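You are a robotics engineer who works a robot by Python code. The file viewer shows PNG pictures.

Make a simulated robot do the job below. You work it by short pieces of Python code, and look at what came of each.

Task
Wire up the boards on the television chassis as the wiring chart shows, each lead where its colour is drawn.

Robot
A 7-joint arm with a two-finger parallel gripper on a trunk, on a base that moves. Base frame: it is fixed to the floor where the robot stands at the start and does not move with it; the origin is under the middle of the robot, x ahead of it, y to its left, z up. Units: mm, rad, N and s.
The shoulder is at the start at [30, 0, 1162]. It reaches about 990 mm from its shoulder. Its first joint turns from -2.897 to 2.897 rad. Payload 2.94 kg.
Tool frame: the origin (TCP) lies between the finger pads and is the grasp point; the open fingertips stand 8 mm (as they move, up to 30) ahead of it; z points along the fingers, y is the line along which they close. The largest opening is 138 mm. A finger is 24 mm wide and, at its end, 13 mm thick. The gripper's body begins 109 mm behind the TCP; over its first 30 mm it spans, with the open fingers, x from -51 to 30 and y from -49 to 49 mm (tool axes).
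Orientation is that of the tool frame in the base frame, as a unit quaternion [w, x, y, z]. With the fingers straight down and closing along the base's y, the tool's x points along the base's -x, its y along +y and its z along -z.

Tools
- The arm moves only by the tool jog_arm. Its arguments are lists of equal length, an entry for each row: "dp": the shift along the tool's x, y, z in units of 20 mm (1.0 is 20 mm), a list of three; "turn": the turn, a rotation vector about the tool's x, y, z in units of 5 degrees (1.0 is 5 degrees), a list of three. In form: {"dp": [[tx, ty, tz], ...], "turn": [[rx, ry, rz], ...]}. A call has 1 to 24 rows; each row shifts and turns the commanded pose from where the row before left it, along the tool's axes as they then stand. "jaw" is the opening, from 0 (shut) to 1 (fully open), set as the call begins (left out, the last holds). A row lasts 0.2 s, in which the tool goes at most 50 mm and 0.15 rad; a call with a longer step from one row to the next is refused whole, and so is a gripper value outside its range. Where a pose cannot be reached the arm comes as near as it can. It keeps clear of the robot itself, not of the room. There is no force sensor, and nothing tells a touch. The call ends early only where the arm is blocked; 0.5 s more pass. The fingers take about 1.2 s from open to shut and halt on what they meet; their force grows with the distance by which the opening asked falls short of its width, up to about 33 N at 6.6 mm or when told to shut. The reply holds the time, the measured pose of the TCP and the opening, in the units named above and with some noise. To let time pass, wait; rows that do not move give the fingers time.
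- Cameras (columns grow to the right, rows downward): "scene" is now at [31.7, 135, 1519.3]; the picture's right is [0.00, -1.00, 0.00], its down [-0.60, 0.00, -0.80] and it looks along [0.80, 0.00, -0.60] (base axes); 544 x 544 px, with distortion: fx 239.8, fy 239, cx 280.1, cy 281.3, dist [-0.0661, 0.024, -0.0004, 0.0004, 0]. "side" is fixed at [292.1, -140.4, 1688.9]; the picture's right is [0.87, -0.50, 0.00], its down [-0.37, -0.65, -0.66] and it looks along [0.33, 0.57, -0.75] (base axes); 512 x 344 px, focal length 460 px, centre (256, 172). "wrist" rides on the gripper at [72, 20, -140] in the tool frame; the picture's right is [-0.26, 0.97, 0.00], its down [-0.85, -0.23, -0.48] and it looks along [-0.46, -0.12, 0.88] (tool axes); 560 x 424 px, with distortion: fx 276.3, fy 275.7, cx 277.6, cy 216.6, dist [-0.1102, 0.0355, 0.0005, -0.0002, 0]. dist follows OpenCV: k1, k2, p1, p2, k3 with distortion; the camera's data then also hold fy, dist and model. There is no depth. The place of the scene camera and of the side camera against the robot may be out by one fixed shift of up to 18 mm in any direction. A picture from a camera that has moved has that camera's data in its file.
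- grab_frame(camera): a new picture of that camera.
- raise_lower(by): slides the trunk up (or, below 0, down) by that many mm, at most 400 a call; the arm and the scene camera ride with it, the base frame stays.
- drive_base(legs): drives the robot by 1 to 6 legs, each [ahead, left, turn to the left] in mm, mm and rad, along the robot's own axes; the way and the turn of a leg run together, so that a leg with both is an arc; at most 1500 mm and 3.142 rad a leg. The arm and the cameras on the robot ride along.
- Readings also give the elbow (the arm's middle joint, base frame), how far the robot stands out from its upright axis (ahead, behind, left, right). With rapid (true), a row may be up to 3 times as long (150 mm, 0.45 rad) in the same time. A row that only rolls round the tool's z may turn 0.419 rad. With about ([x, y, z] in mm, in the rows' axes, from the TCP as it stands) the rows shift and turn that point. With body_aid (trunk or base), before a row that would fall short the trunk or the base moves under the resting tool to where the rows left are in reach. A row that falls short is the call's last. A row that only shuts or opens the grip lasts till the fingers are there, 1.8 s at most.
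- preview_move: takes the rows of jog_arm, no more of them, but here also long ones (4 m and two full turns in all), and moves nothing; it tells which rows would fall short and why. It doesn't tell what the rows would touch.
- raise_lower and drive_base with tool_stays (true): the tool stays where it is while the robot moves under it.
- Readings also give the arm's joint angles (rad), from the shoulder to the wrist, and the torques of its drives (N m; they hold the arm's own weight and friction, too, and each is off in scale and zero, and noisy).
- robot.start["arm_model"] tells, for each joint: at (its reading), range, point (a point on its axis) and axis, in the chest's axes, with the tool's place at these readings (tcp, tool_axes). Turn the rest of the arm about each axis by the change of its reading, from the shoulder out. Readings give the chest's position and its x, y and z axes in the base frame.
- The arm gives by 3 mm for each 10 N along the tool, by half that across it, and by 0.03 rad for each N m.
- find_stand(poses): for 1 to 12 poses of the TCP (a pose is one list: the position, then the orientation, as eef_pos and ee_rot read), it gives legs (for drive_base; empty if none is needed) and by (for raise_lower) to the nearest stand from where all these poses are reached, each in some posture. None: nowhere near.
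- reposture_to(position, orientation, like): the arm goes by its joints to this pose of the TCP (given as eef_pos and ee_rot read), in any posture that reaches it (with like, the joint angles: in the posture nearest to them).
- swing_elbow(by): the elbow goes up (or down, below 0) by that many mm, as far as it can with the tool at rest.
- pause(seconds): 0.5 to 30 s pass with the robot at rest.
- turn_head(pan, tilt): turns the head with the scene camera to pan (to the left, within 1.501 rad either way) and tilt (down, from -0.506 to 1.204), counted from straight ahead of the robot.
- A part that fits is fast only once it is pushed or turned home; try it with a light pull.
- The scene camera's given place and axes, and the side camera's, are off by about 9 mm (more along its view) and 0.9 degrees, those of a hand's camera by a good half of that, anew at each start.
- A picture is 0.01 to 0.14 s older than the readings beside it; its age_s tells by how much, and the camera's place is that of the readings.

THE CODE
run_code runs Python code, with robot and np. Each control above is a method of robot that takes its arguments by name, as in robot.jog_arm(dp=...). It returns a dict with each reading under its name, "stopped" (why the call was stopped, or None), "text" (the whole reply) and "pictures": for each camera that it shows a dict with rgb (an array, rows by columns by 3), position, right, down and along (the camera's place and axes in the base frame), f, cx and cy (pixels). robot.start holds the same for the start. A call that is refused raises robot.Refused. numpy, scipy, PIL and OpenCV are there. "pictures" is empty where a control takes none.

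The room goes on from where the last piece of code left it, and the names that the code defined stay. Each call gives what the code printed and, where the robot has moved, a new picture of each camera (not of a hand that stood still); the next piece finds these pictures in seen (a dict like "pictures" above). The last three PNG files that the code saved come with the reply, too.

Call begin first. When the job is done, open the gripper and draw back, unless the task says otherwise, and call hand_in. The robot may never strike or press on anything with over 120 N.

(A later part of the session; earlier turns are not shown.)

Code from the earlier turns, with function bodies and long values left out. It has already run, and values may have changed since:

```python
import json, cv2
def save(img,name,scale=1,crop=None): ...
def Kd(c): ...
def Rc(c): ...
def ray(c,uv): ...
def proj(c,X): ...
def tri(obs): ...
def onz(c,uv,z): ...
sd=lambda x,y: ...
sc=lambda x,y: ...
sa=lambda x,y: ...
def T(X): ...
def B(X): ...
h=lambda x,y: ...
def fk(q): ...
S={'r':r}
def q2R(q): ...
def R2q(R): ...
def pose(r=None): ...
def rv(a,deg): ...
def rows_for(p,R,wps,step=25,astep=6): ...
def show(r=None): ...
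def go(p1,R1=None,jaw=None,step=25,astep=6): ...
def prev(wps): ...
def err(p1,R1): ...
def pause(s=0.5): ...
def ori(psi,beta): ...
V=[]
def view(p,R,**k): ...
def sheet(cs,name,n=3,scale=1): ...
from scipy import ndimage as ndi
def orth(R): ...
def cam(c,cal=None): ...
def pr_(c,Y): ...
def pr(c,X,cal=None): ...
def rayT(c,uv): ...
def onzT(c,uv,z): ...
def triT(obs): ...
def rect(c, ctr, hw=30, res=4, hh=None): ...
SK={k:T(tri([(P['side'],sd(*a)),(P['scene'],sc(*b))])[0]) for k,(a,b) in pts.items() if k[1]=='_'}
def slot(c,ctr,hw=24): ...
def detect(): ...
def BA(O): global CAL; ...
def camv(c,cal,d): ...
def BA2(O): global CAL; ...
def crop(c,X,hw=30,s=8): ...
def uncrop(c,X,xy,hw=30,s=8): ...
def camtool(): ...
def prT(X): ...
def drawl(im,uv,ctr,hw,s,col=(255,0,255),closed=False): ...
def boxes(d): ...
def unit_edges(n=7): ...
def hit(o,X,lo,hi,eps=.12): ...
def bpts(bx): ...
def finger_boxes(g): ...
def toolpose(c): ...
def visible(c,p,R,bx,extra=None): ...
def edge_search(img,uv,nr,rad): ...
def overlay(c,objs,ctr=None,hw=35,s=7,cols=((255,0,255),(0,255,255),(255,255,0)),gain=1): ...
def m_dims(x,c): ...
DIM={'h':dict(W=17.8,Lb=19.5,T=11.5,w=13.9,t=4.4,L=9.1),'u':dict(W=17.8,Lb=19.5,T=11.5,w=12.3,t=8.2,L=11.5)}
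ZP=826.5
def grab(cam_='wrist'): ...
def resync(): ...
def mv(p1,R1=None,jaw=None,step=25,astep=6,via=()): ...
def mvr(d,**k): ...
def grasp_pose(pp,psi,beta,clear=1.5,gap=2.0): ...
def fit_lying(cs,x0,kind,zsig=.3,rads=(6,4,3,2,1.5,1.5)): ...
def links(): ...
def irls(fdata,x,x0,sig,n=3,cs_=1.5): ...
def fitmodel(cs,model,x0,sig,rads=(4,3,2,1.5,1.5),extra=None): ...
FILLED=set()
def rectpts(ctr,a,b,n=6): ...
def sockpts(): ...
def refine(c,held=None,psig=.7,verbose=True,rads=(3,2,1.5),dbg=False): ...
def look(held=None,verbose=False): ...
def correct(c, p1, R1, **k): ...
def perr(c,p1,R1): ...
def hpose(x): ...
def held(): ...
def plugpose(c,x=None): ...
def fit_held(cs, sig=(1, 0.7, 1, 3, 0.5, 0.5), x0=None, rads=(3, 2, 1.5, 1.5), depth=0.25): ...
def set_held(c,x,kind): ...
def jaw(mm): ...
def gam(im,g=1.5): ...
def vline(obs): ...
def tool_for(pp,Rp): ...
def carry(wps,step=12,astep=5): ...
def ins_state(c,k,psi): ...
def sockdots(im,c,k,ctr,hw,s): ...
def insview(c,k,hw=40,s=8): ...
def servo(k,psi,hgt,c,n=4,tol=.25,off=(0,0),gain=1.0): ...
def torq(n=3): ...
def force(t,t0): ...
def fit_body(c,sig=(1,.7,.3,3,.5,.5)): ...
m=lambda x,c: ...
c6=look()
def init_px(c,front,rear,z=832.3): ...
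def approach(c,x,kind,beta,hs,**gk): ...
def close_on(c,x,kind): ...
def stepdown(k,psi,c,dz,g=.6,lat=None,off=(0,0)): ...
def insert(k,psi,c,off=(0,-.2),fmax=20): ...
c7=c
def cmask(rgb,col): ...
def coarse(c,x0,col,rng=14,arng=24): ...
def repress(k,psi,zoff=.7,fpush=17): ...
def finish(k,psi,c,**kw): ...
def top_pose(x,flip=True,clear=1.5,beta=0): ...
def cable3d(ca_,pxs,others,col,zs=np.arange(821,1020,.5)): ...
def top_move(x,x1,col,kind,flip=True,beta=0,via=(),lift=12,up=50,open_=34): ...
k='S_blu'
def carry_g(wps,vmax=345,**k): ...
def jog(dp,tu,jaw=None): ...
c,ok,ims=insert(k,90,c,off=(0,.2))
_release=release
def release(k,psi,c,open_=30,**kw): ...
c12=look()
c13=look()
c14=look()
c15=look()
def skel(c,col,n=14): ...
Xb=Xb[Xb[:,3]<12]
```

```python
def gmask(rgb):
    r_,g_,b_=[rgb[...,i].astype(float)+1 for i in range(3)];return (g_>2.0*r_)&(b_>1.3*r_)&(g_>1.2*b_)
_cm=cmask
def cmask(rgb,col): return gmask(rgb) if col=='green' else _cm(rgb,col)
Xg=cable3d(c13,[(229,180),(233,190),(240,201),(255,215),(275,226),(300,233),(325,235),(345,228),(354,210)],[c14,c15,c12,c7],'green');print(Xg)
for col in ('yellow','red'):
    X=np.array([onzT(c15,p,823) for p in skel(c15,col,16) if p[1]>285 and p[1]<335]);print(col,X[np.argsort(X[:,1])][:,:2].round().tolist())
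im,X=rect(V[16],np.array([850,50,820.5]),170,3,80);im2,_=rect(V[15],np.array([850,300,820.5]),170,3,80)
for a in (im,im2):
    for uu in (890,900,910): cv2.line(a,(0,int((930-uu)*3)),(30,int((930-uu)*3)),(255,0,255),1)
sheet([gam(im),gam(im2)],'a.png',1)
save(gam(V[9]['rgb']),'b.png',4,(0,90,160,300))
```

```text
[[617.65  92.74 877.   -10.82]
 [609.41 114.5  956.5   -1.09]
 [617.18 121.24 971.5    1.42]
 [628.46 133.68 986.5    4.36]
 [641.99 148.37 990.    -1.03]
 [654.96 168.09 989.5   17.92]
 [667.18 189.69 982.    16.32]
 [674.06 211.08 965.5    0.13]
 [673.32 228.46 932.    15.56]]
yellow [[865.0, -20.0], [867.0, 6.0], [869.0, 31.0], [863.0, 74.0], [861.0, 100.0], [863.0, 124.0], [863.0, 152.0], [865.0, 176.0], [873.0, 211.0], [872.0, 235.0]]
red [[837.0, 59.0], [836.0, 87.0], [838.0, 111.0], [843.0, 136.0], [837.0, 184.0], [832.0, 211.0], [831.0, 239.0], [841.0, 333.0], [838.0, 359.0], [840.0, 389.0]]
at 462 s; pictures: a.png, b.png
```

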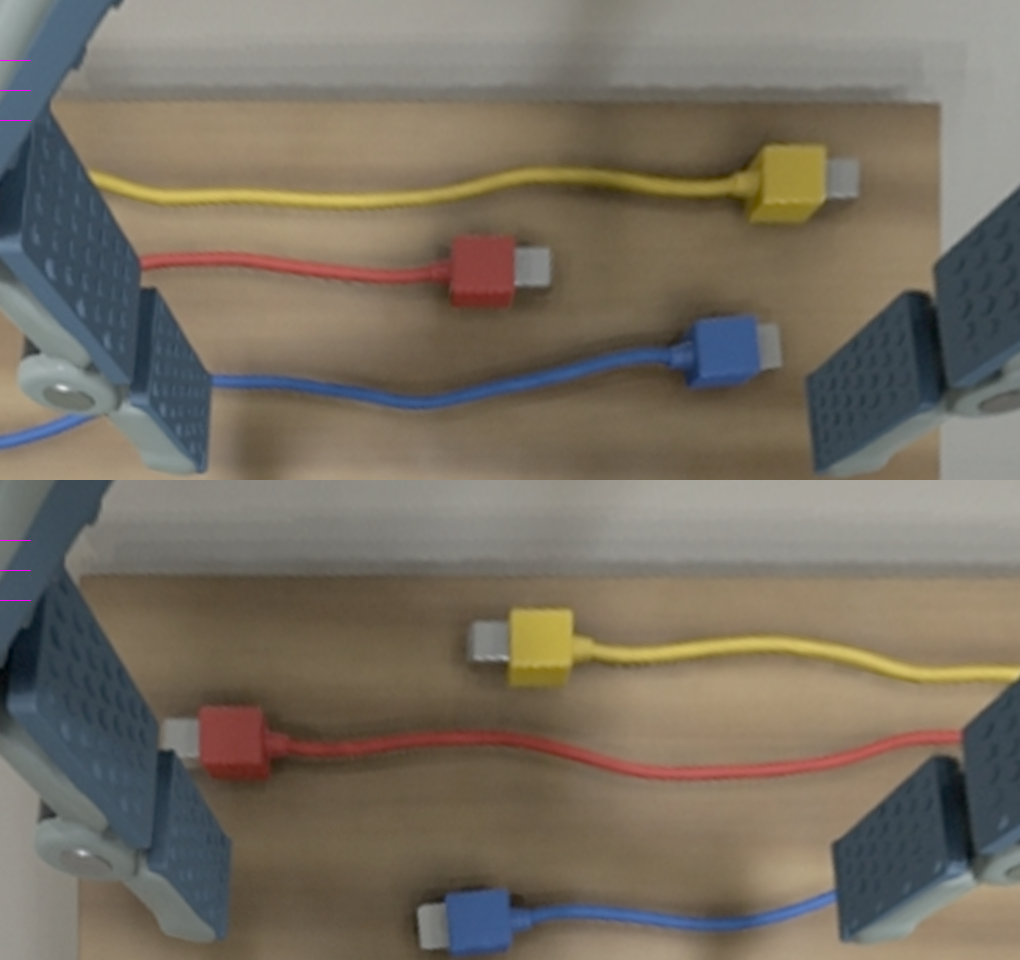

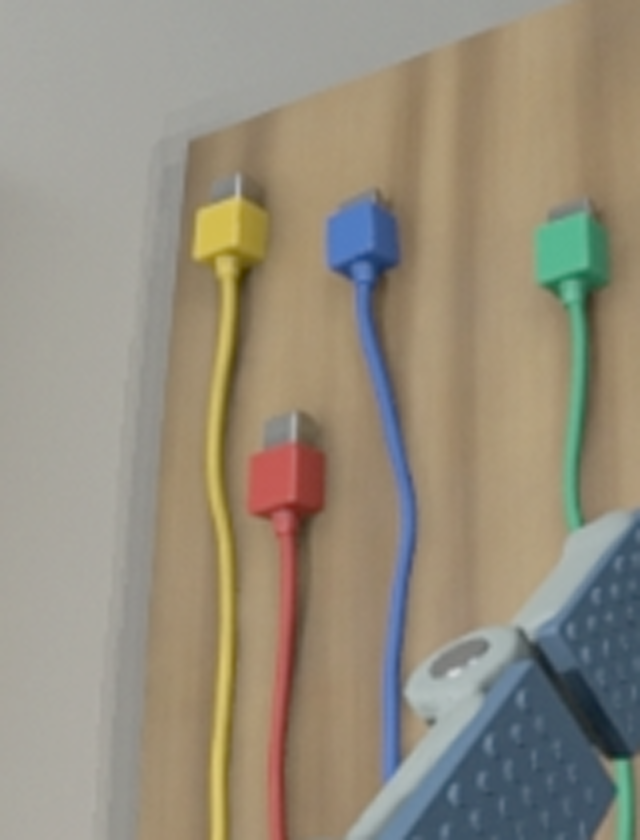

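```python
def tipto(F,R): return np.array(F,float)-29.5*R[:,2],R
R_=ori(95,0)
mv((600,110,1070),ori(180,0),jaw=24);mv(*tipto((571,98,1005),R_),via=[((571,98,1070),R_)]);c=look()
correct(c,*tipto((571,98,966),R_),step=8);c=look();a=crop(c,np.array([275.,205]),60,4)
print(jaw(9))
n_=np.array([.948,.318,0]);mid=np.array([528.5,84,884-14.])
w=[tipto(mid+106*(np.sin(np.radians(t))*n_+np.cos(np.radians(t))*np.array([0,0,1])),ori(100,0)) for t in (12,0,-12,-24,-32)]
mv(*w[-1],via=w[:-1],step=8);c=look();b=crop(c,np.array([275.,205]),60,4)
jaw(30);mvr([0,0,70],step=15);sheet([a,b],'a.png',2)
mv((600,160,1070),ori(180,5),jaw=60);c16=look()
```

```text
7.9
at 480 s; pictures: scene, wrist, side, a.png
```

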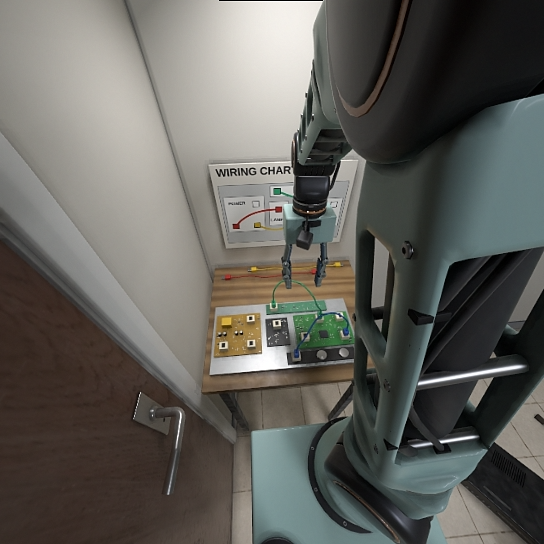

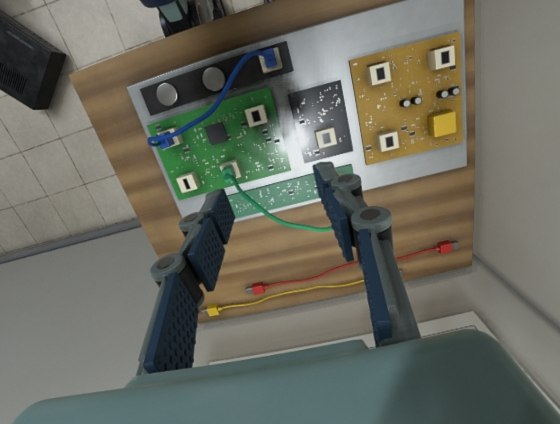

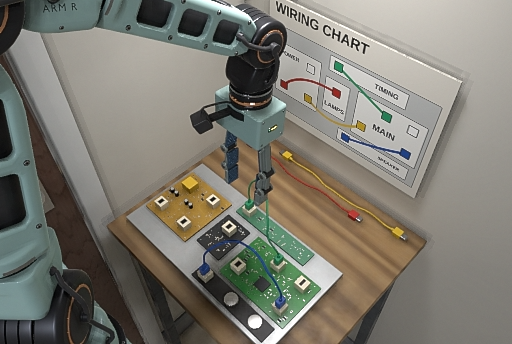

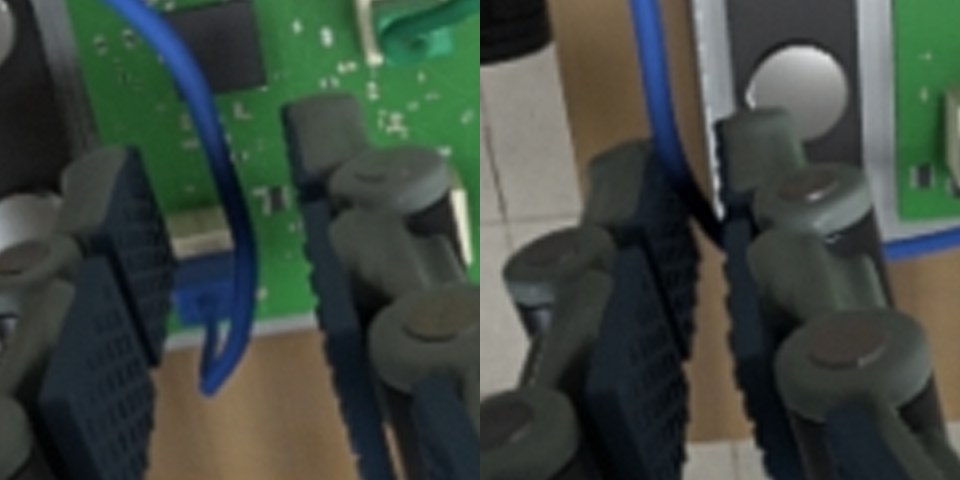

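```python
mv((670,110,1070),ori(190,22));c17=look()
mv((580,200,1070),ori(160,0));c18=look()
Xb=cable3d(c16,skel(c16,'blue',10),[c17,c18],'blue');Xb=Xb[Xb[:,3]<3];print(Xb[np.argsort(Xb[:,1])])
```

```text
[[543.21  62.91 969.5   -3.76]
 [543.64  92.17 983.5   -5.09]
 [541.47 103.65 987.5   -6.33]
 [539.88 112.32 987.5   -4.72]
 [537.02 121.27 984.    -4.29]
 [531.66 130.51 981.5   -4.12]
 [526.09 136.28 979.    -4.2 ]
 [519.96 143.01 976.    -4.05]
 [513.14 148.41 969.    -4.36]
 [507.25 154.77 963.5   -3.59]
 [500.81 162.48 952.    -4.05]
 [497.22 171.   932.    -3.72]
 [492.51 180.28 870.    -8.49]]
at 484 s; pictures: scene, wrist, side
```

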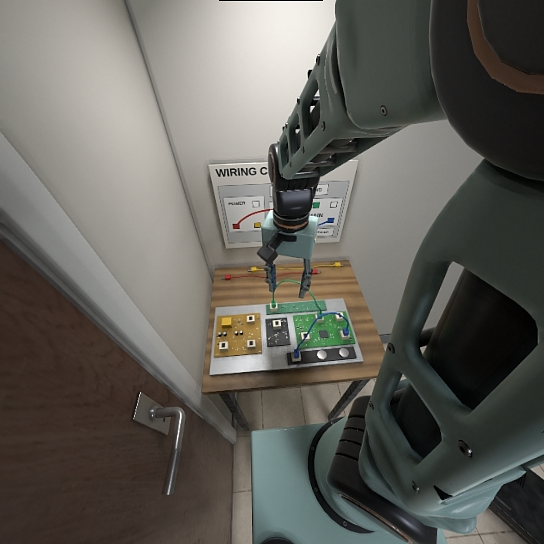

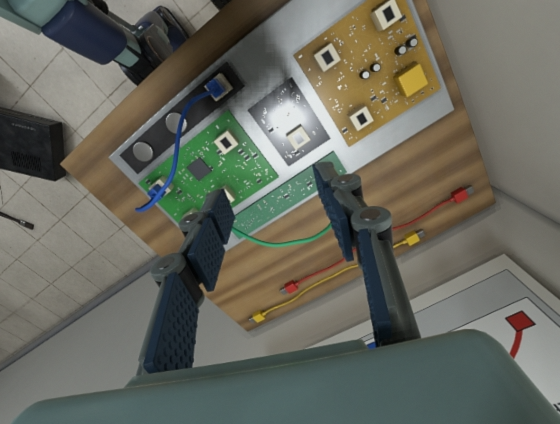

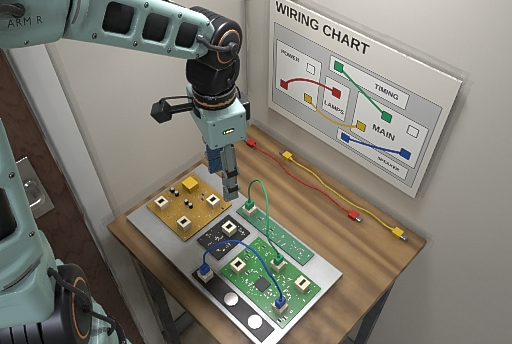

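```python
def hand_pts(tp,tR,g):
    bx=finger_boxes(g)+[(np.array([-13,-46,-109]),np.array([13,46,-80])),(np.array([-30,-49,-180]),np.array([30,49,-109])),(np.array([-51,-25,-175]),np.array([-30,25,-109])),(np.array([55,0,-180]),np.array([105,42,-135])),(np.array([-45,-45,-240]),np.array([45,45,-180])),(np.array([-60,-60,-330]),np.array([60,60,-225]))]
    return [np.array([[x,y,z] for x in (lo[0],hi[0]) for y in (lo[1],hi[1]) for z in (lo[2],hi[2])])@tR.T+tp for lo,hi in bx]
def extent(tp,tR,g):
    Ps=hand_pts(tp,tR,g);print('umax',[int(round(p[:,0].max())) for p in Ps],'vmax %.0f'%max(p[:,1].max() for p in Ps),'zmin',[int(round(p[:,2].min())) for p in Ps])
def cable_pose(pt,psi,beta,clear=.8):
    R=ori(psi,beta);C1=np.array([pt[0],pt[1],820.5+clear]);return C1+12*R[:,0]-29.5*R[:,2],R
xyL,e,i1=fit_lying([V[15],V[5]],coarse(V[15],(870,300,90),'yellow'),'u',rads=(3,2,1.5));print(xyL,e)
xyR,e,i2=fit_lying([V[16],c6],coarse(V[16],(868,-52,270),'yellow'),'u',rads=(3,2,1.5));print(xyR,e)
sheet(i1+i2,'a.png',4)
for ps_ in (70,65,60): extent(*cable_pose((868,263),ps_,50),16)
gp,gR=cable_pose((868,263),65,50)
mv((750,250,1060),ori(110,20),jaw=16);mv(gp+[-25,0,60],gR,via=[((800,240,1030),gR)]);c=look();show()
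```

```text
[869.91 300.71  90.14 825.83] 0.35581982336671236
[864.24 -48.1  268.91 826.58] 0.3201561174609553
umax [893, 894, 887, 888, 866, 856, 857, 848, 888, 887, 851, 890, 868, 874] vmax 285 zmin [821, 835, 843, 857, 821, 835, 843, 857, 891, 897, 880, 978, 931, 948]
umax [894, 893, 885, 885, 867, 857, 856, 846, 881, 879, 841, 885, 856, 860] vmax 286 zmin [821, 835, 843, 857, 821, 835, 843, 857, 891, 897, 880, 978, 931, 948]
umax [894, 892, 883, 882, 869, 857, 856, 844, 874, 871, 831, 879, 845, 846] vmax 287 zmin [821, 835, 843, 857, 821, 835, 843, 857, 891, 897, 880, 978, 931, 948]
p [836.27 247.93 910.1 ] z [ 0.33  0.69 -0.64] y [ 0.91 -0.42  0.  ] grip 15.9 q [-0.225, 0.981, -0.511, 1.651, 1.646, 1.161, 0.752] stop None
at 490 s; pictures: scene, wrist, side, a.png
```

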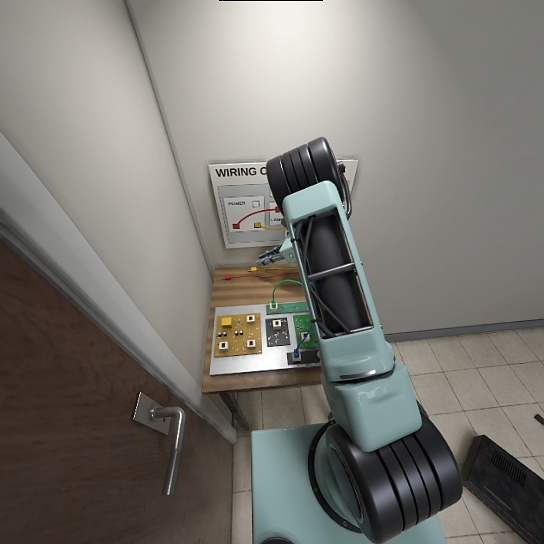

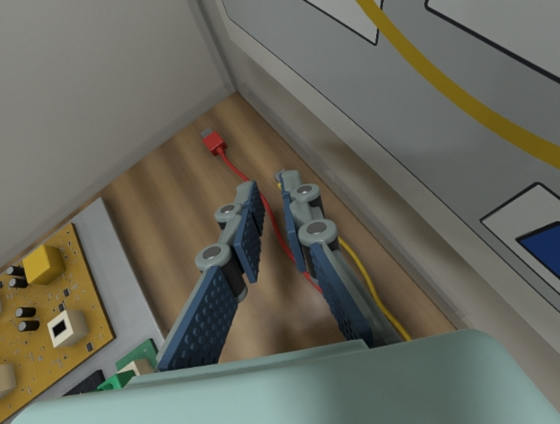

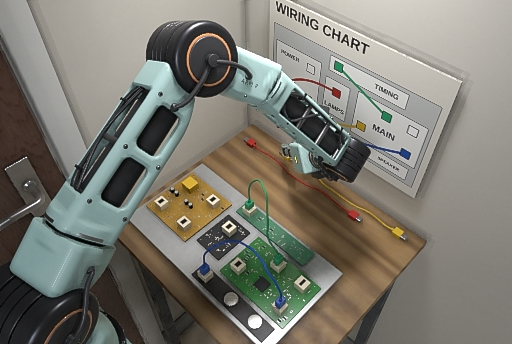

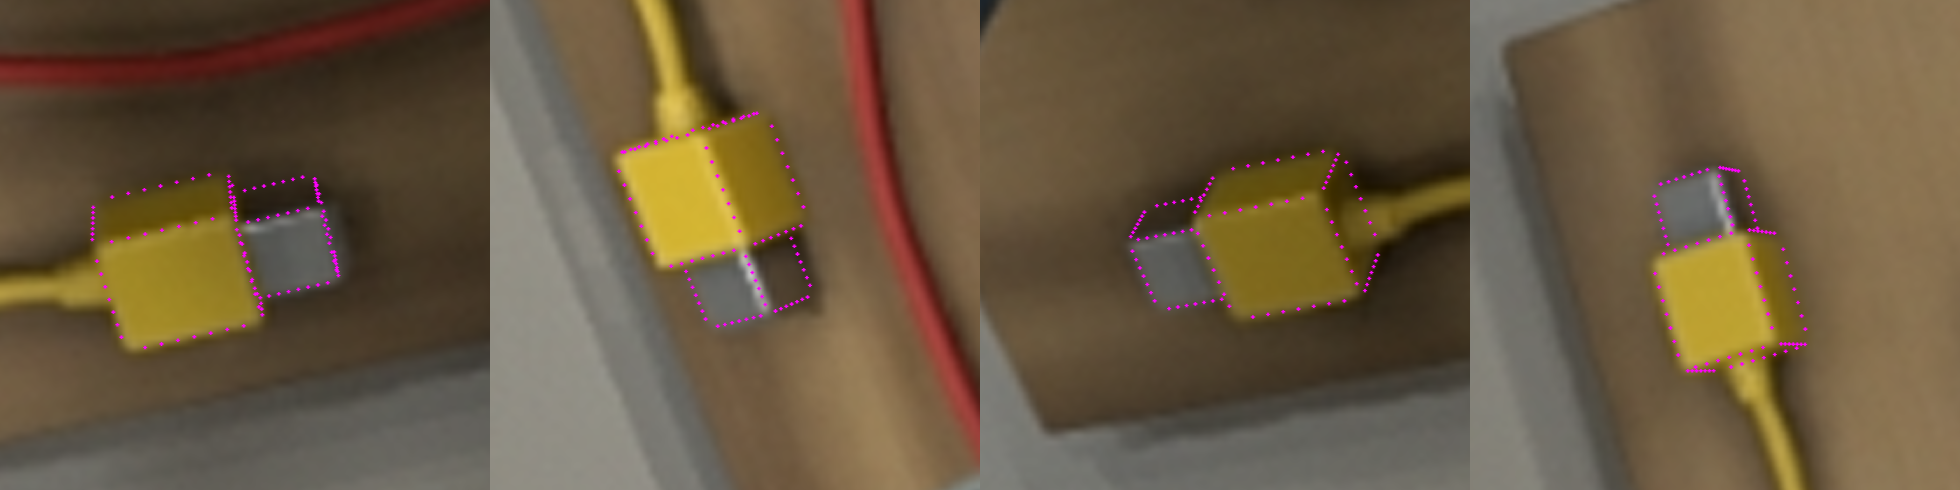

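```python
gp,gR=cable_pose((868.3,264),67,50,clear=1.0)
correct(c,gp+[-3,0,18],gR,step=10);c=look();print(perr(c,gp+[-3,0,18],gR));a=c
x,e,im=fit_lying([c],xyL[:3],'u',rads=(3,2,1.5));print(x,e)
correct(c,gp+[0,0,6],gR,step=4);c=look();print(perr(c,gp+[0,0,6],gR))
def mark(c,Xs,ctr=np.array([275.,205]),hw=45,s=7):
    im=crop(c,ctr,hw,s)
    for q in (pr(c,np.array(Xs,float))-ctr+hw)*s: cv2.circle(im,(int(q[0]),int(q[1])),3,(255,0,255),-1)
    return im
sheet([mark(a,[(868.3,264,824)]),mark(c,[(868.3,264,824)])],'a.png',2)
```

```text
(array([-0.83,  1.8 , -0.74]), array([-0.03,  0.01, -0.19]))
[869.49 301.52  87.93 826.39] 0.4269744992110423
(array([0.62, 0.11, 0.67]), array([-0.04,  0.06, -0.16]))
at 493 s; pictures: scene, wrist, side, a.png
```

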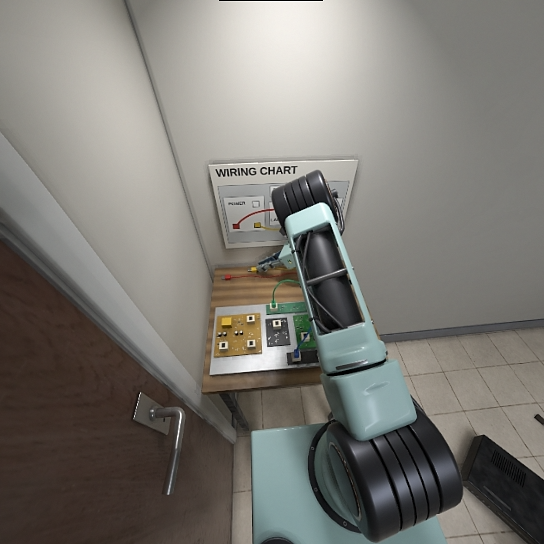

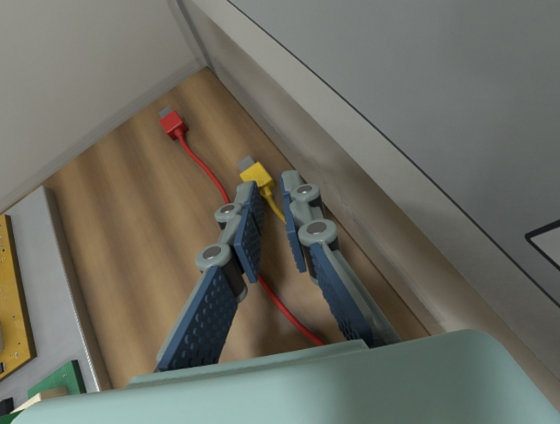

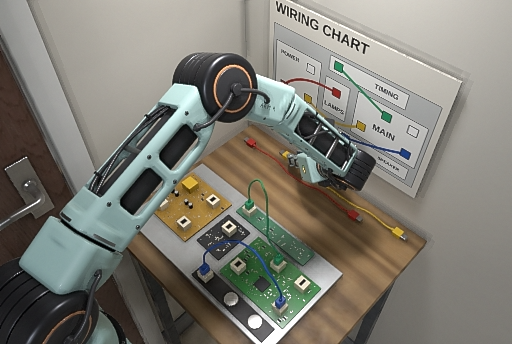

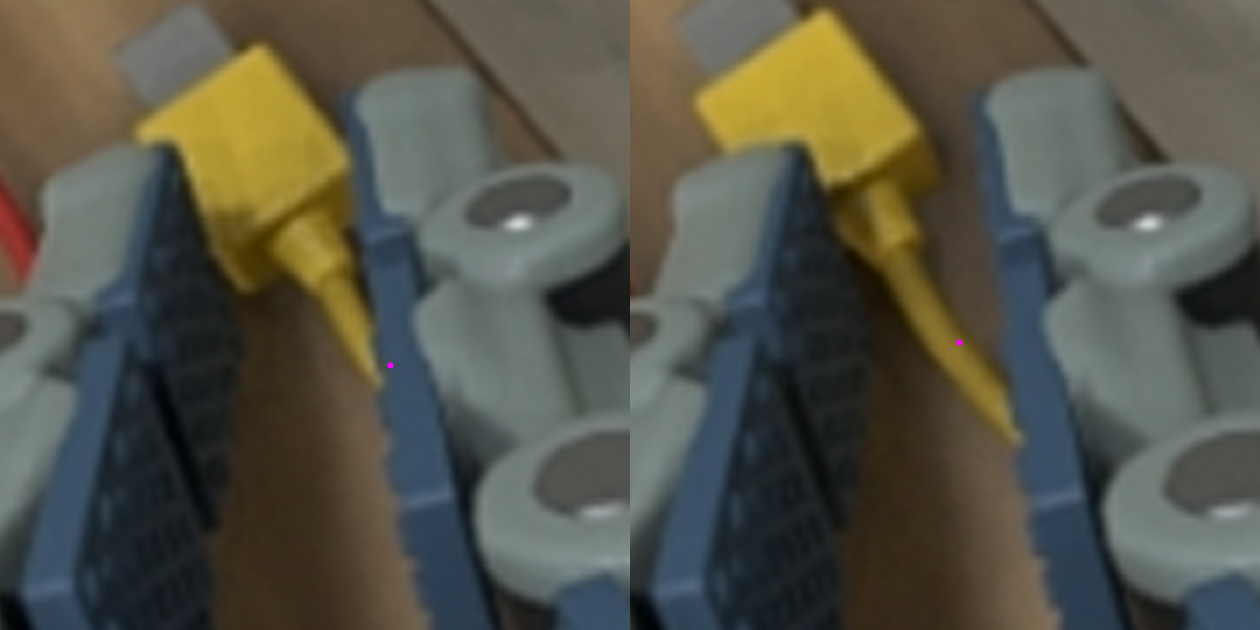

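```python
correct(c,gp,gR,step=3);c=look();print(perr(c,gp,gR));p0_=S['cmd'][0]-gp
print(jaw(1.5));c=look();a=mark(c,[(868.3,264,824)])
mvr([-8,-3,30],step=6);c=look();b=mark(c,[(868.3,264,824)]);print(c['grip'])
sheet([a,b],'a.png',2)
```

```text
(array([ 0.52, -1.04, -0.38]), array([-0.03,  0.09,  0.34]))
2.6
2.6
at 498 s; pictures: scene, wrist, side, a.png
```

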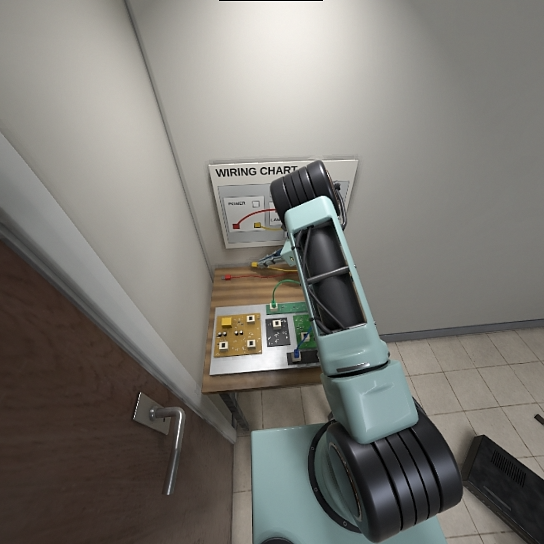

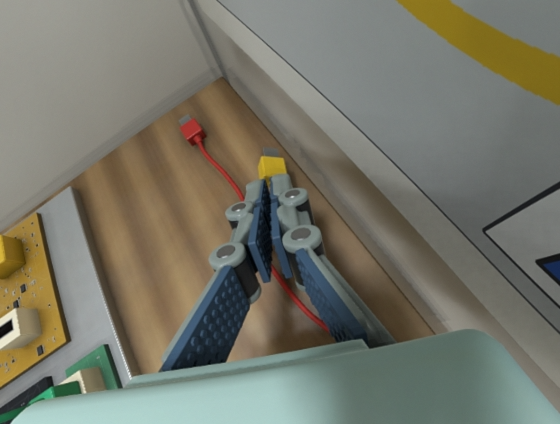

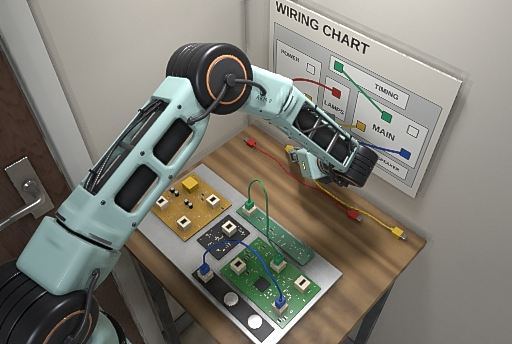

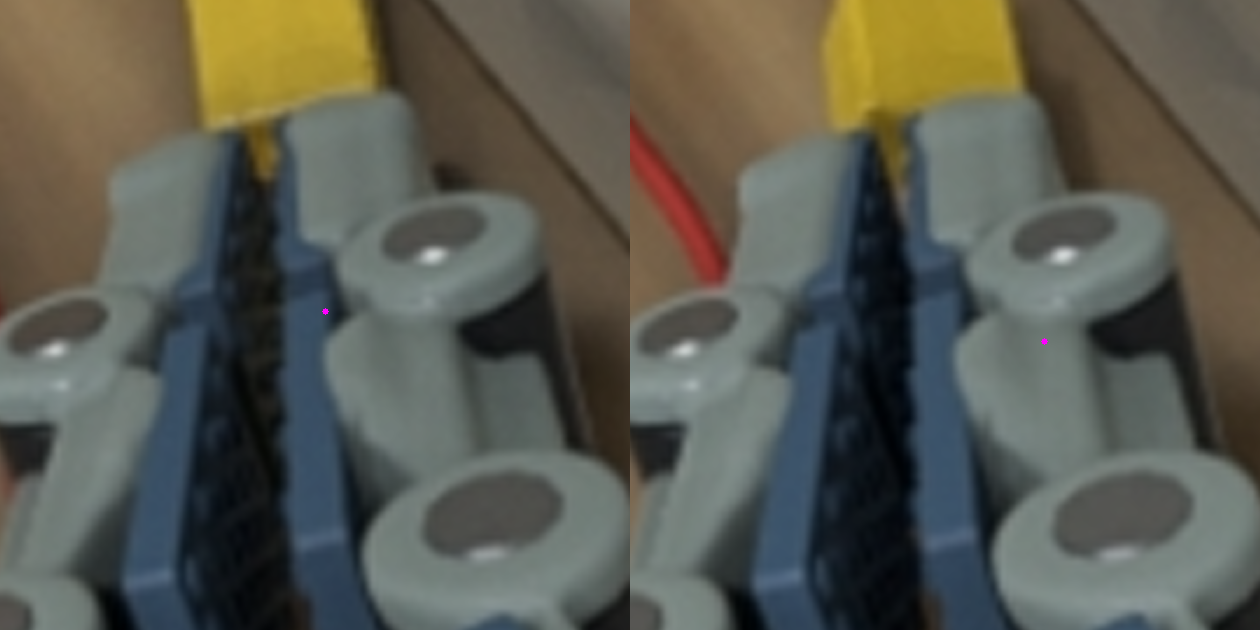

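```python
g1,R1=cable_pose((768,240),95,50,clear=2.0);extent(g1,R1,20)
mv(g1+p0_+[0,0,35],R1,via=[(S['cmd'][0]+[-10,-3,10],gR)],step=10,astep=4);c=look();a=mark(c,[(768,240,824)],hw=60,s=5)
mv(g1+p0_,R1,step=5);c=look();b=mark(c,[(768,240,824)],hw=60,s=5)
jaw(22);mvr([0,0,60],step=12);c=look();d_=mark(c,[(768,240,824)],hw=60,s=5)
sheet([a,b,d_],'a.png',3)
```

```text
umax [793, 801, 799, 807, 760, 757, 763, 761, 823, 832, 809, 820, 833, 854] vmax 257 zmin [822, 836, 844, 858, 822, 836, 844, 858, 892, 898, 882, 980, 932, 949]
at 506 s; pictures: scene, wrist, side, a.png
```

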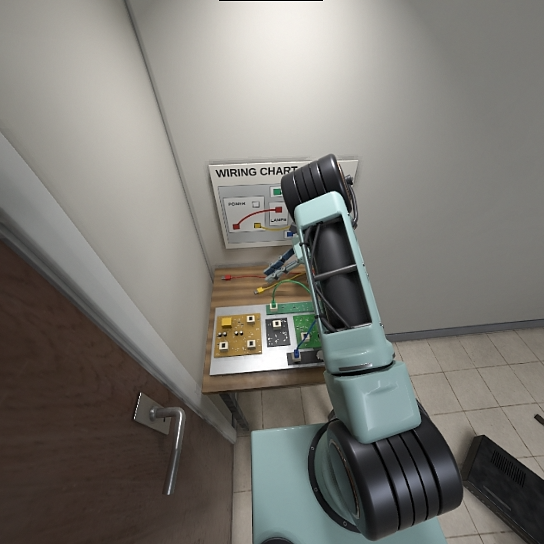

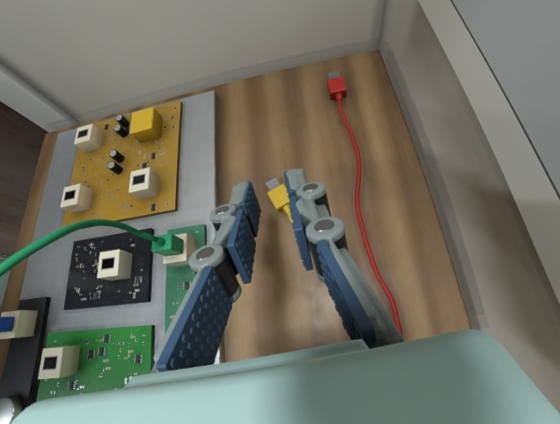

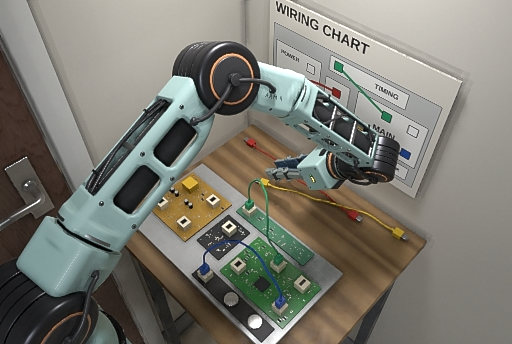

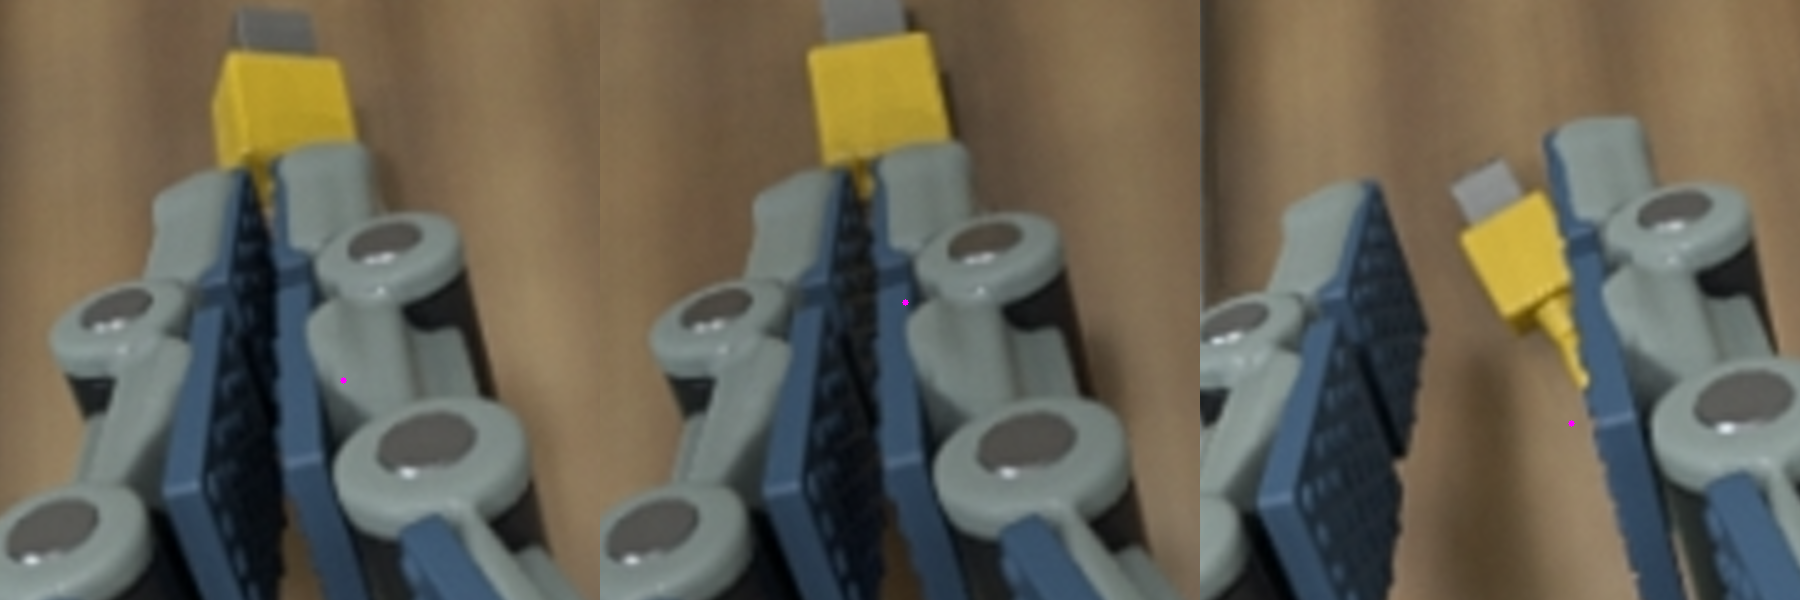

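```python
mv((770,150,1040),ori(130,10));mv((780,60,1000),ori(200,0));c=look();c19=c
xyR,e,i2=fit_lying([c],coarse(c,xyR,'yellow'),'u',rads=(3,2,1.5));print(xyR,e)
X=np.array([onzT(c,p,824) for p in skel(c,'yellow',10) if p[1]<300]);print(X[np.argsort(X[:,1])][:,:2].round().tolist())
save(c['rgb'],'a.png',2)
```

```text
[864.11 -48.64 270.65 826.46] 0.28613529917220293
[[865.0, -39.0], [862.0, -15.0], [863.0, -2.0], [857.0, 52.0], [851.0, 66.0], [844.0, 79.0], [822.0, 135.0], [815.0, 147.0], [810.0, 161.0], [806.0, 177.0], [802.0, 190.0], [795.0, 206.0], [789.0, 217.0], [782.0, 229.0], [775.0, 240.0], [770.0, 254.0], [764.0, 274.0], [655.0, 292.0], [640.0, 293.0], [624.0, 294.0], [634.0, 300.0], [647.0, 308.0], [642.0, 337.0], [654.0, 343.0], [645.0, 352.0]]
at 511 s; pictures: scene, wrist, side, a.png
```

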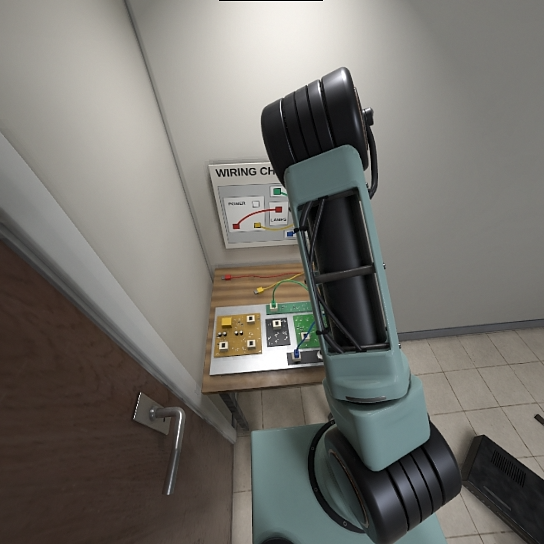

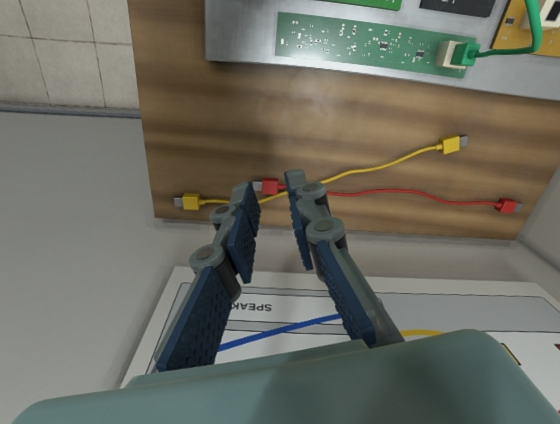

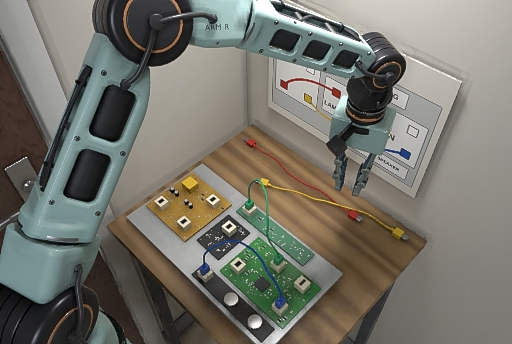

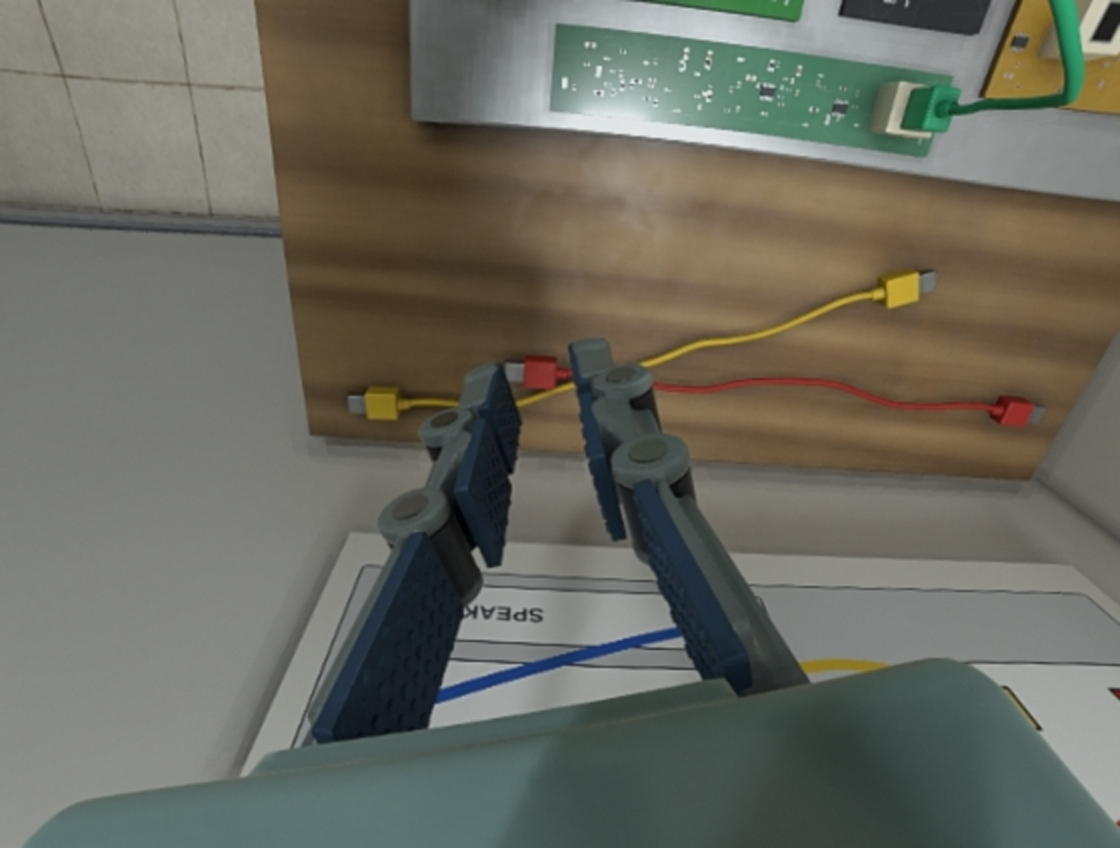

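```python
gp,gR=cable_pose((863.2,-11.5),291,50,clear=1.0);extent(gp,gR,16)
mv(gp+[-25,0,70],gR,jaw=16,via=[((800,10,980),ori(270,25))]);c=look()
correct(c,gp+[-3,0,18],gR,step=10);c=look();print(perr(c,gp+[-3,0,18],gR));a=mark(c,[(863.2,-11.5,824)])
correct(c,gp+[0,0,6],gR,step=4);c=look();print(perr(c,gp+[0,0,6],gR));b=mark(c,[(863.2,-11.5,824)])
sheet([a,b],'a.png',2);show()
```

```text
umax [861, 852, 852, 843, 888, 889, 882, 883, 882, 881, 844, 845, 861, 866] vmax 296 zmin [822, 835, 843, 857, 822, 835, 843, 857, 891, 897, 881, 979, 931, 948]
(array([-0.46, -0.77, -1.18]), array([ 0.31,  0.31, -0.03]))
(array([0.28, 0.04, 0.92]), array([-0.3 , -0.16,  0.1 ]))
p [857.8    1.52 857.2 ] z [ 0.27 -0.72 -0.64] y [-0.93 -0.36  0.  ] grip 16.3 q [-0.616, 1.278, -0.789, 1.463, -0.274, 0.503, -1.354] stop None
at 520 s; pictures: scene, wrist, side, a.png
```

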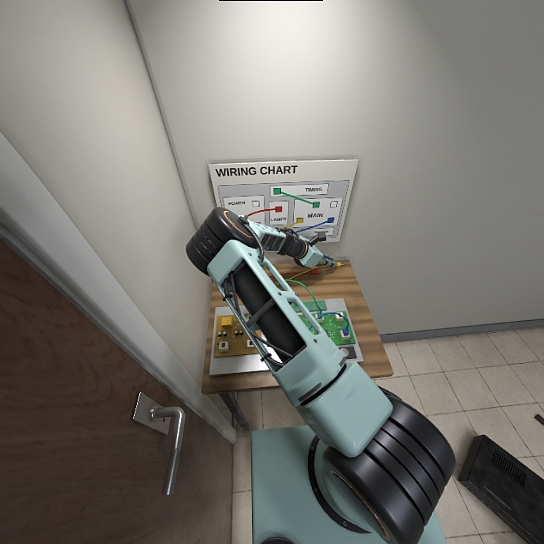

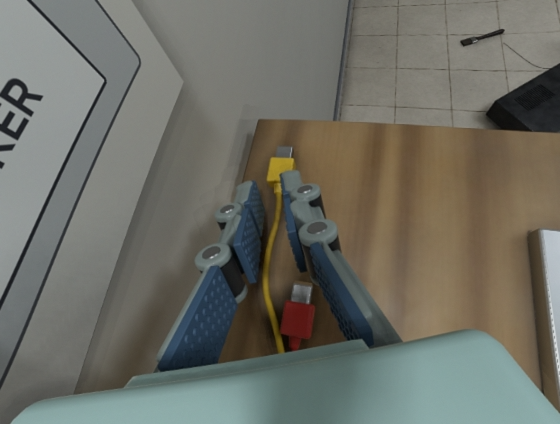

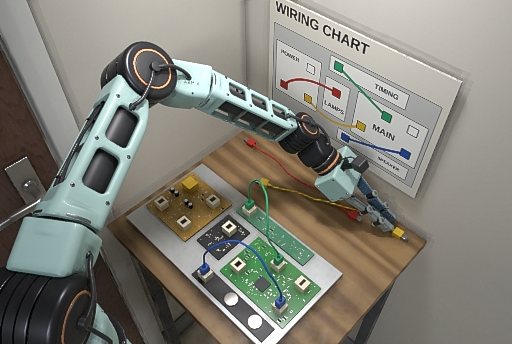

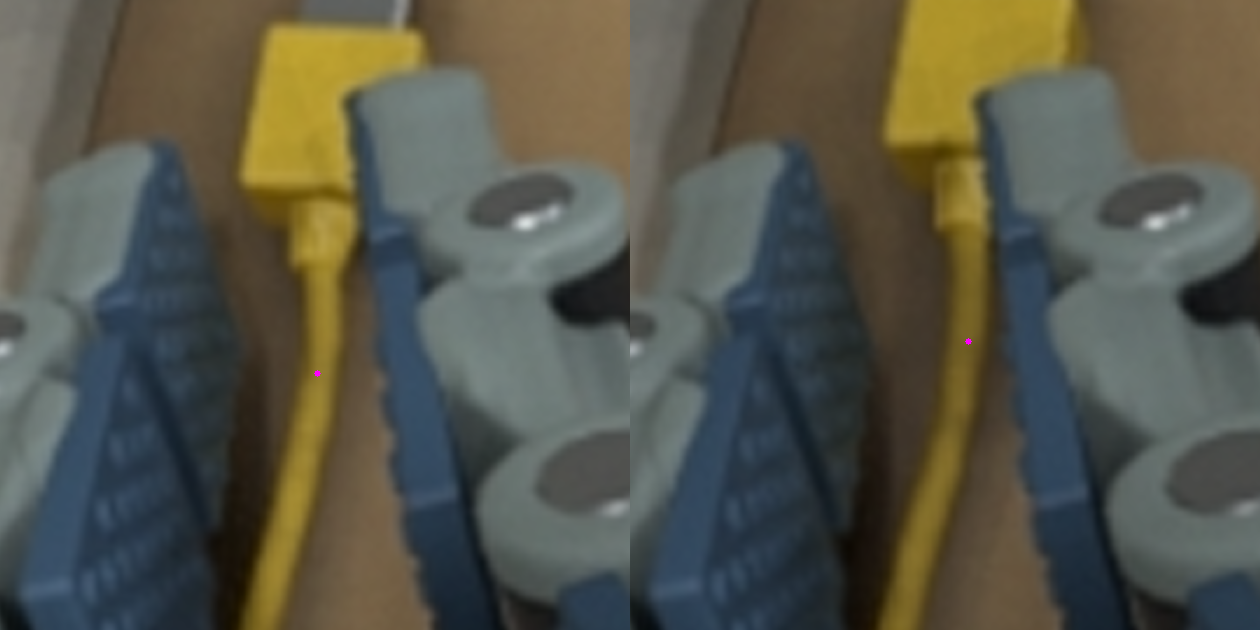

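```python
print(links()[0][3],S['r']['stands out'])
correct(c,gp,gR,step=3);c=look();print(perr(c,gp,gR));p0_=S['cmd'][0]-gp
print(jaw(1.5))
mvr([-8,3,30],step=6);c=look();print(c['grip'],links()[0][3],S['r']['stands out']);a=mark(c,[(863,-11,824)],hw=60,s=5)
g1,R1=cable_pose((768,-44),272,50,clear=2.0)
gm,Rm=cable_pose((830,-18),282,50,clear=55)
mv(gm+p0_,Rm,step=10,astep=4);print(links()[0][3],S['r']['stands out'])
mv(g1+p0_+[0,6,40],R1,step=10,astep=4);print(links()[0][3],S['r']['stands out'])
mv(g1+p0_,R1,step=5);c=look();b=mark(c,[(768,-44,824)],hw=60,s=5)
jaw(22);mvr([0,0,60],step=12);c=look();d_=mark(c,[(768,-44,824)],hw=60,s=5)
sheet([a,b,d_],'a.png',3)
mv((770,120,1060),ori(200,10));c=look();c20=c;show()
```

```text
[ 528.16  315.01 1241.34] [691.0, 283.0, 283.0, 283.0]
(array([ 0.54, -0.17, -0.98]), array([ 0.16, -0.09,  0.01]))
2.1
2.1 [ 518.43  322.14 1262.94] [676.0, 283.0, 283.0, 283.0]
[ 515.86  317.99 1276.9 ] [661.0, 283.0, 283.0, 283.0]
[ 513.11  325.43 1273.56] [616.0, 283.0, 283.0, 283.0]
LARGE ERR (array([-3.91, -4.02, 17.56]), array([-2.07, -0.7 , -0.46]))
p [ 767.19  121.19 1058.5 ] z [-0.16 -0.06 -0.99] y [-0.33  0.94 -0.  ] grip 22.1 q [-0.469, 0.792, -0.812, 1.295, 0.457, 1.419, -0.661] stop None
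at 536 s; pictures: scene, wrist, side, a.png
```

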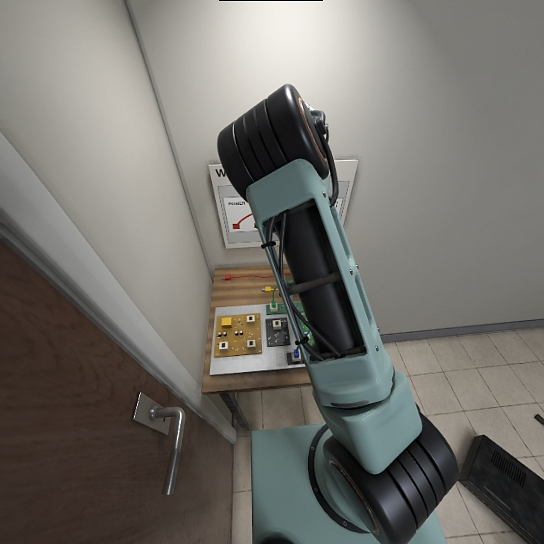

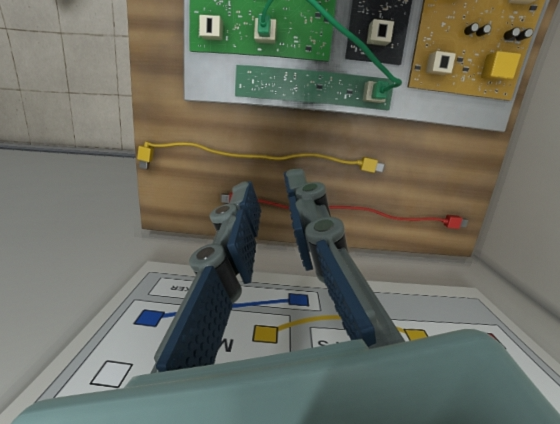

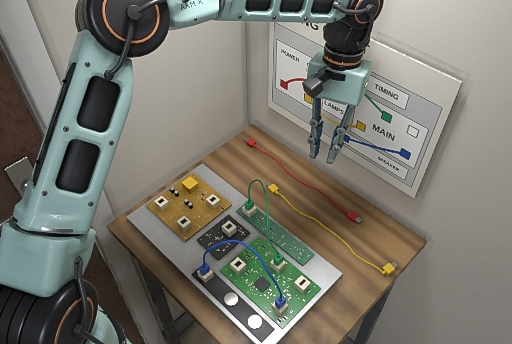

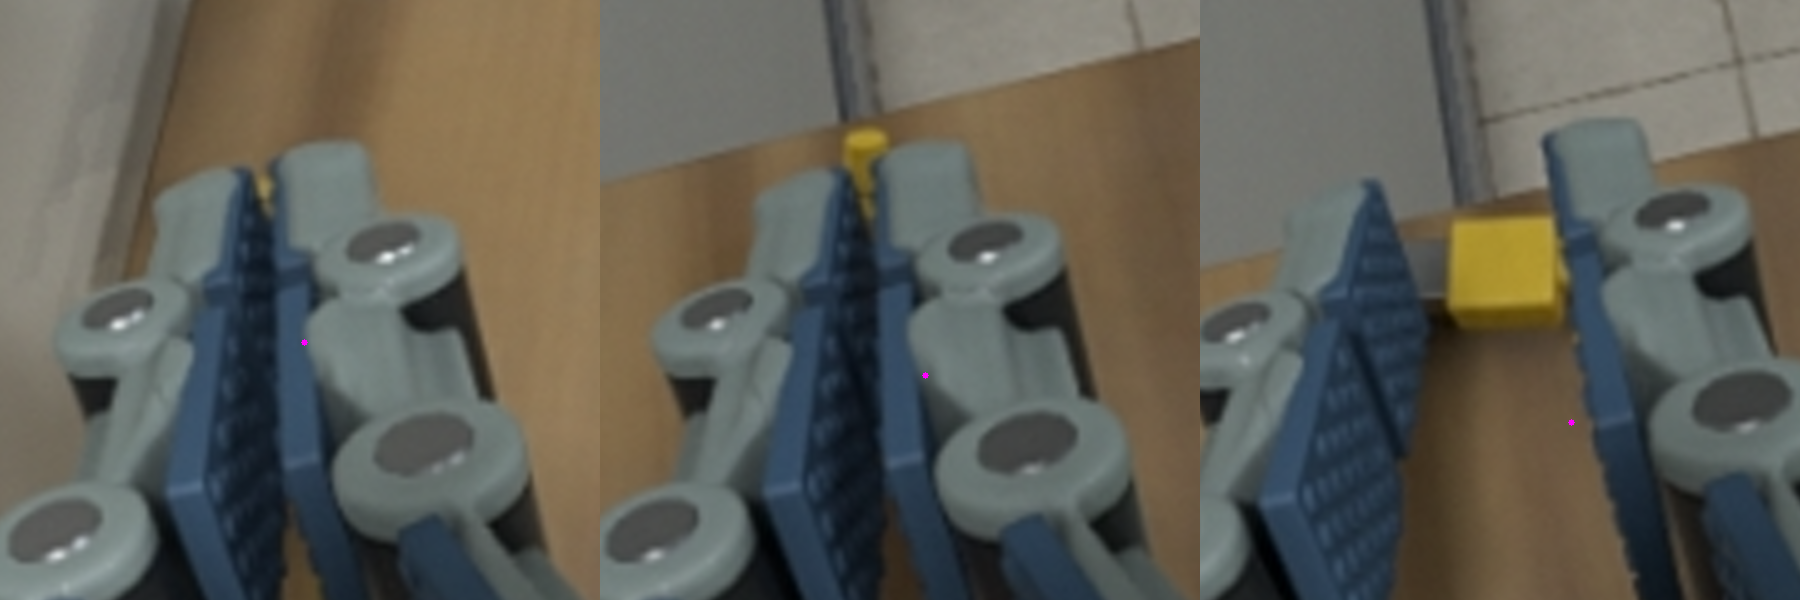

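```python
resync()
mv((775,-50,930),ori(200,5),jaw=60);c=look();c21=c
x0=init_px(c20,(142,161),(145,148));print(x0)
xyR,e,i2=fit_lying([c],coarse(c,x0,'yellow'),'u',rads=(3,2,1.5));print(xyR,e)
x0=init_px(c20,(376,166),(363,164));print(x0)
xyL,e,i1=fit_lying([c20],coarse(c20,x0,'yellow'),'u',rads=(3,2,1.5));print(xyL,e)
sheet([gam(crop(c,np.r_[xyR[:2],ZP],50,5))[:490,:490]]+i2+i1,'a.png',3)
```

```text
[785.13 -77.22 342.75]
[783.77 -76.07 348.41 826.49] 0.25581885494575834
[766.42 252.41  86.83]
[767.33 252.35  81.4  826.46] 0.38656854241769534
at 539 s; pictures: scene, wrist, side, a.png
```

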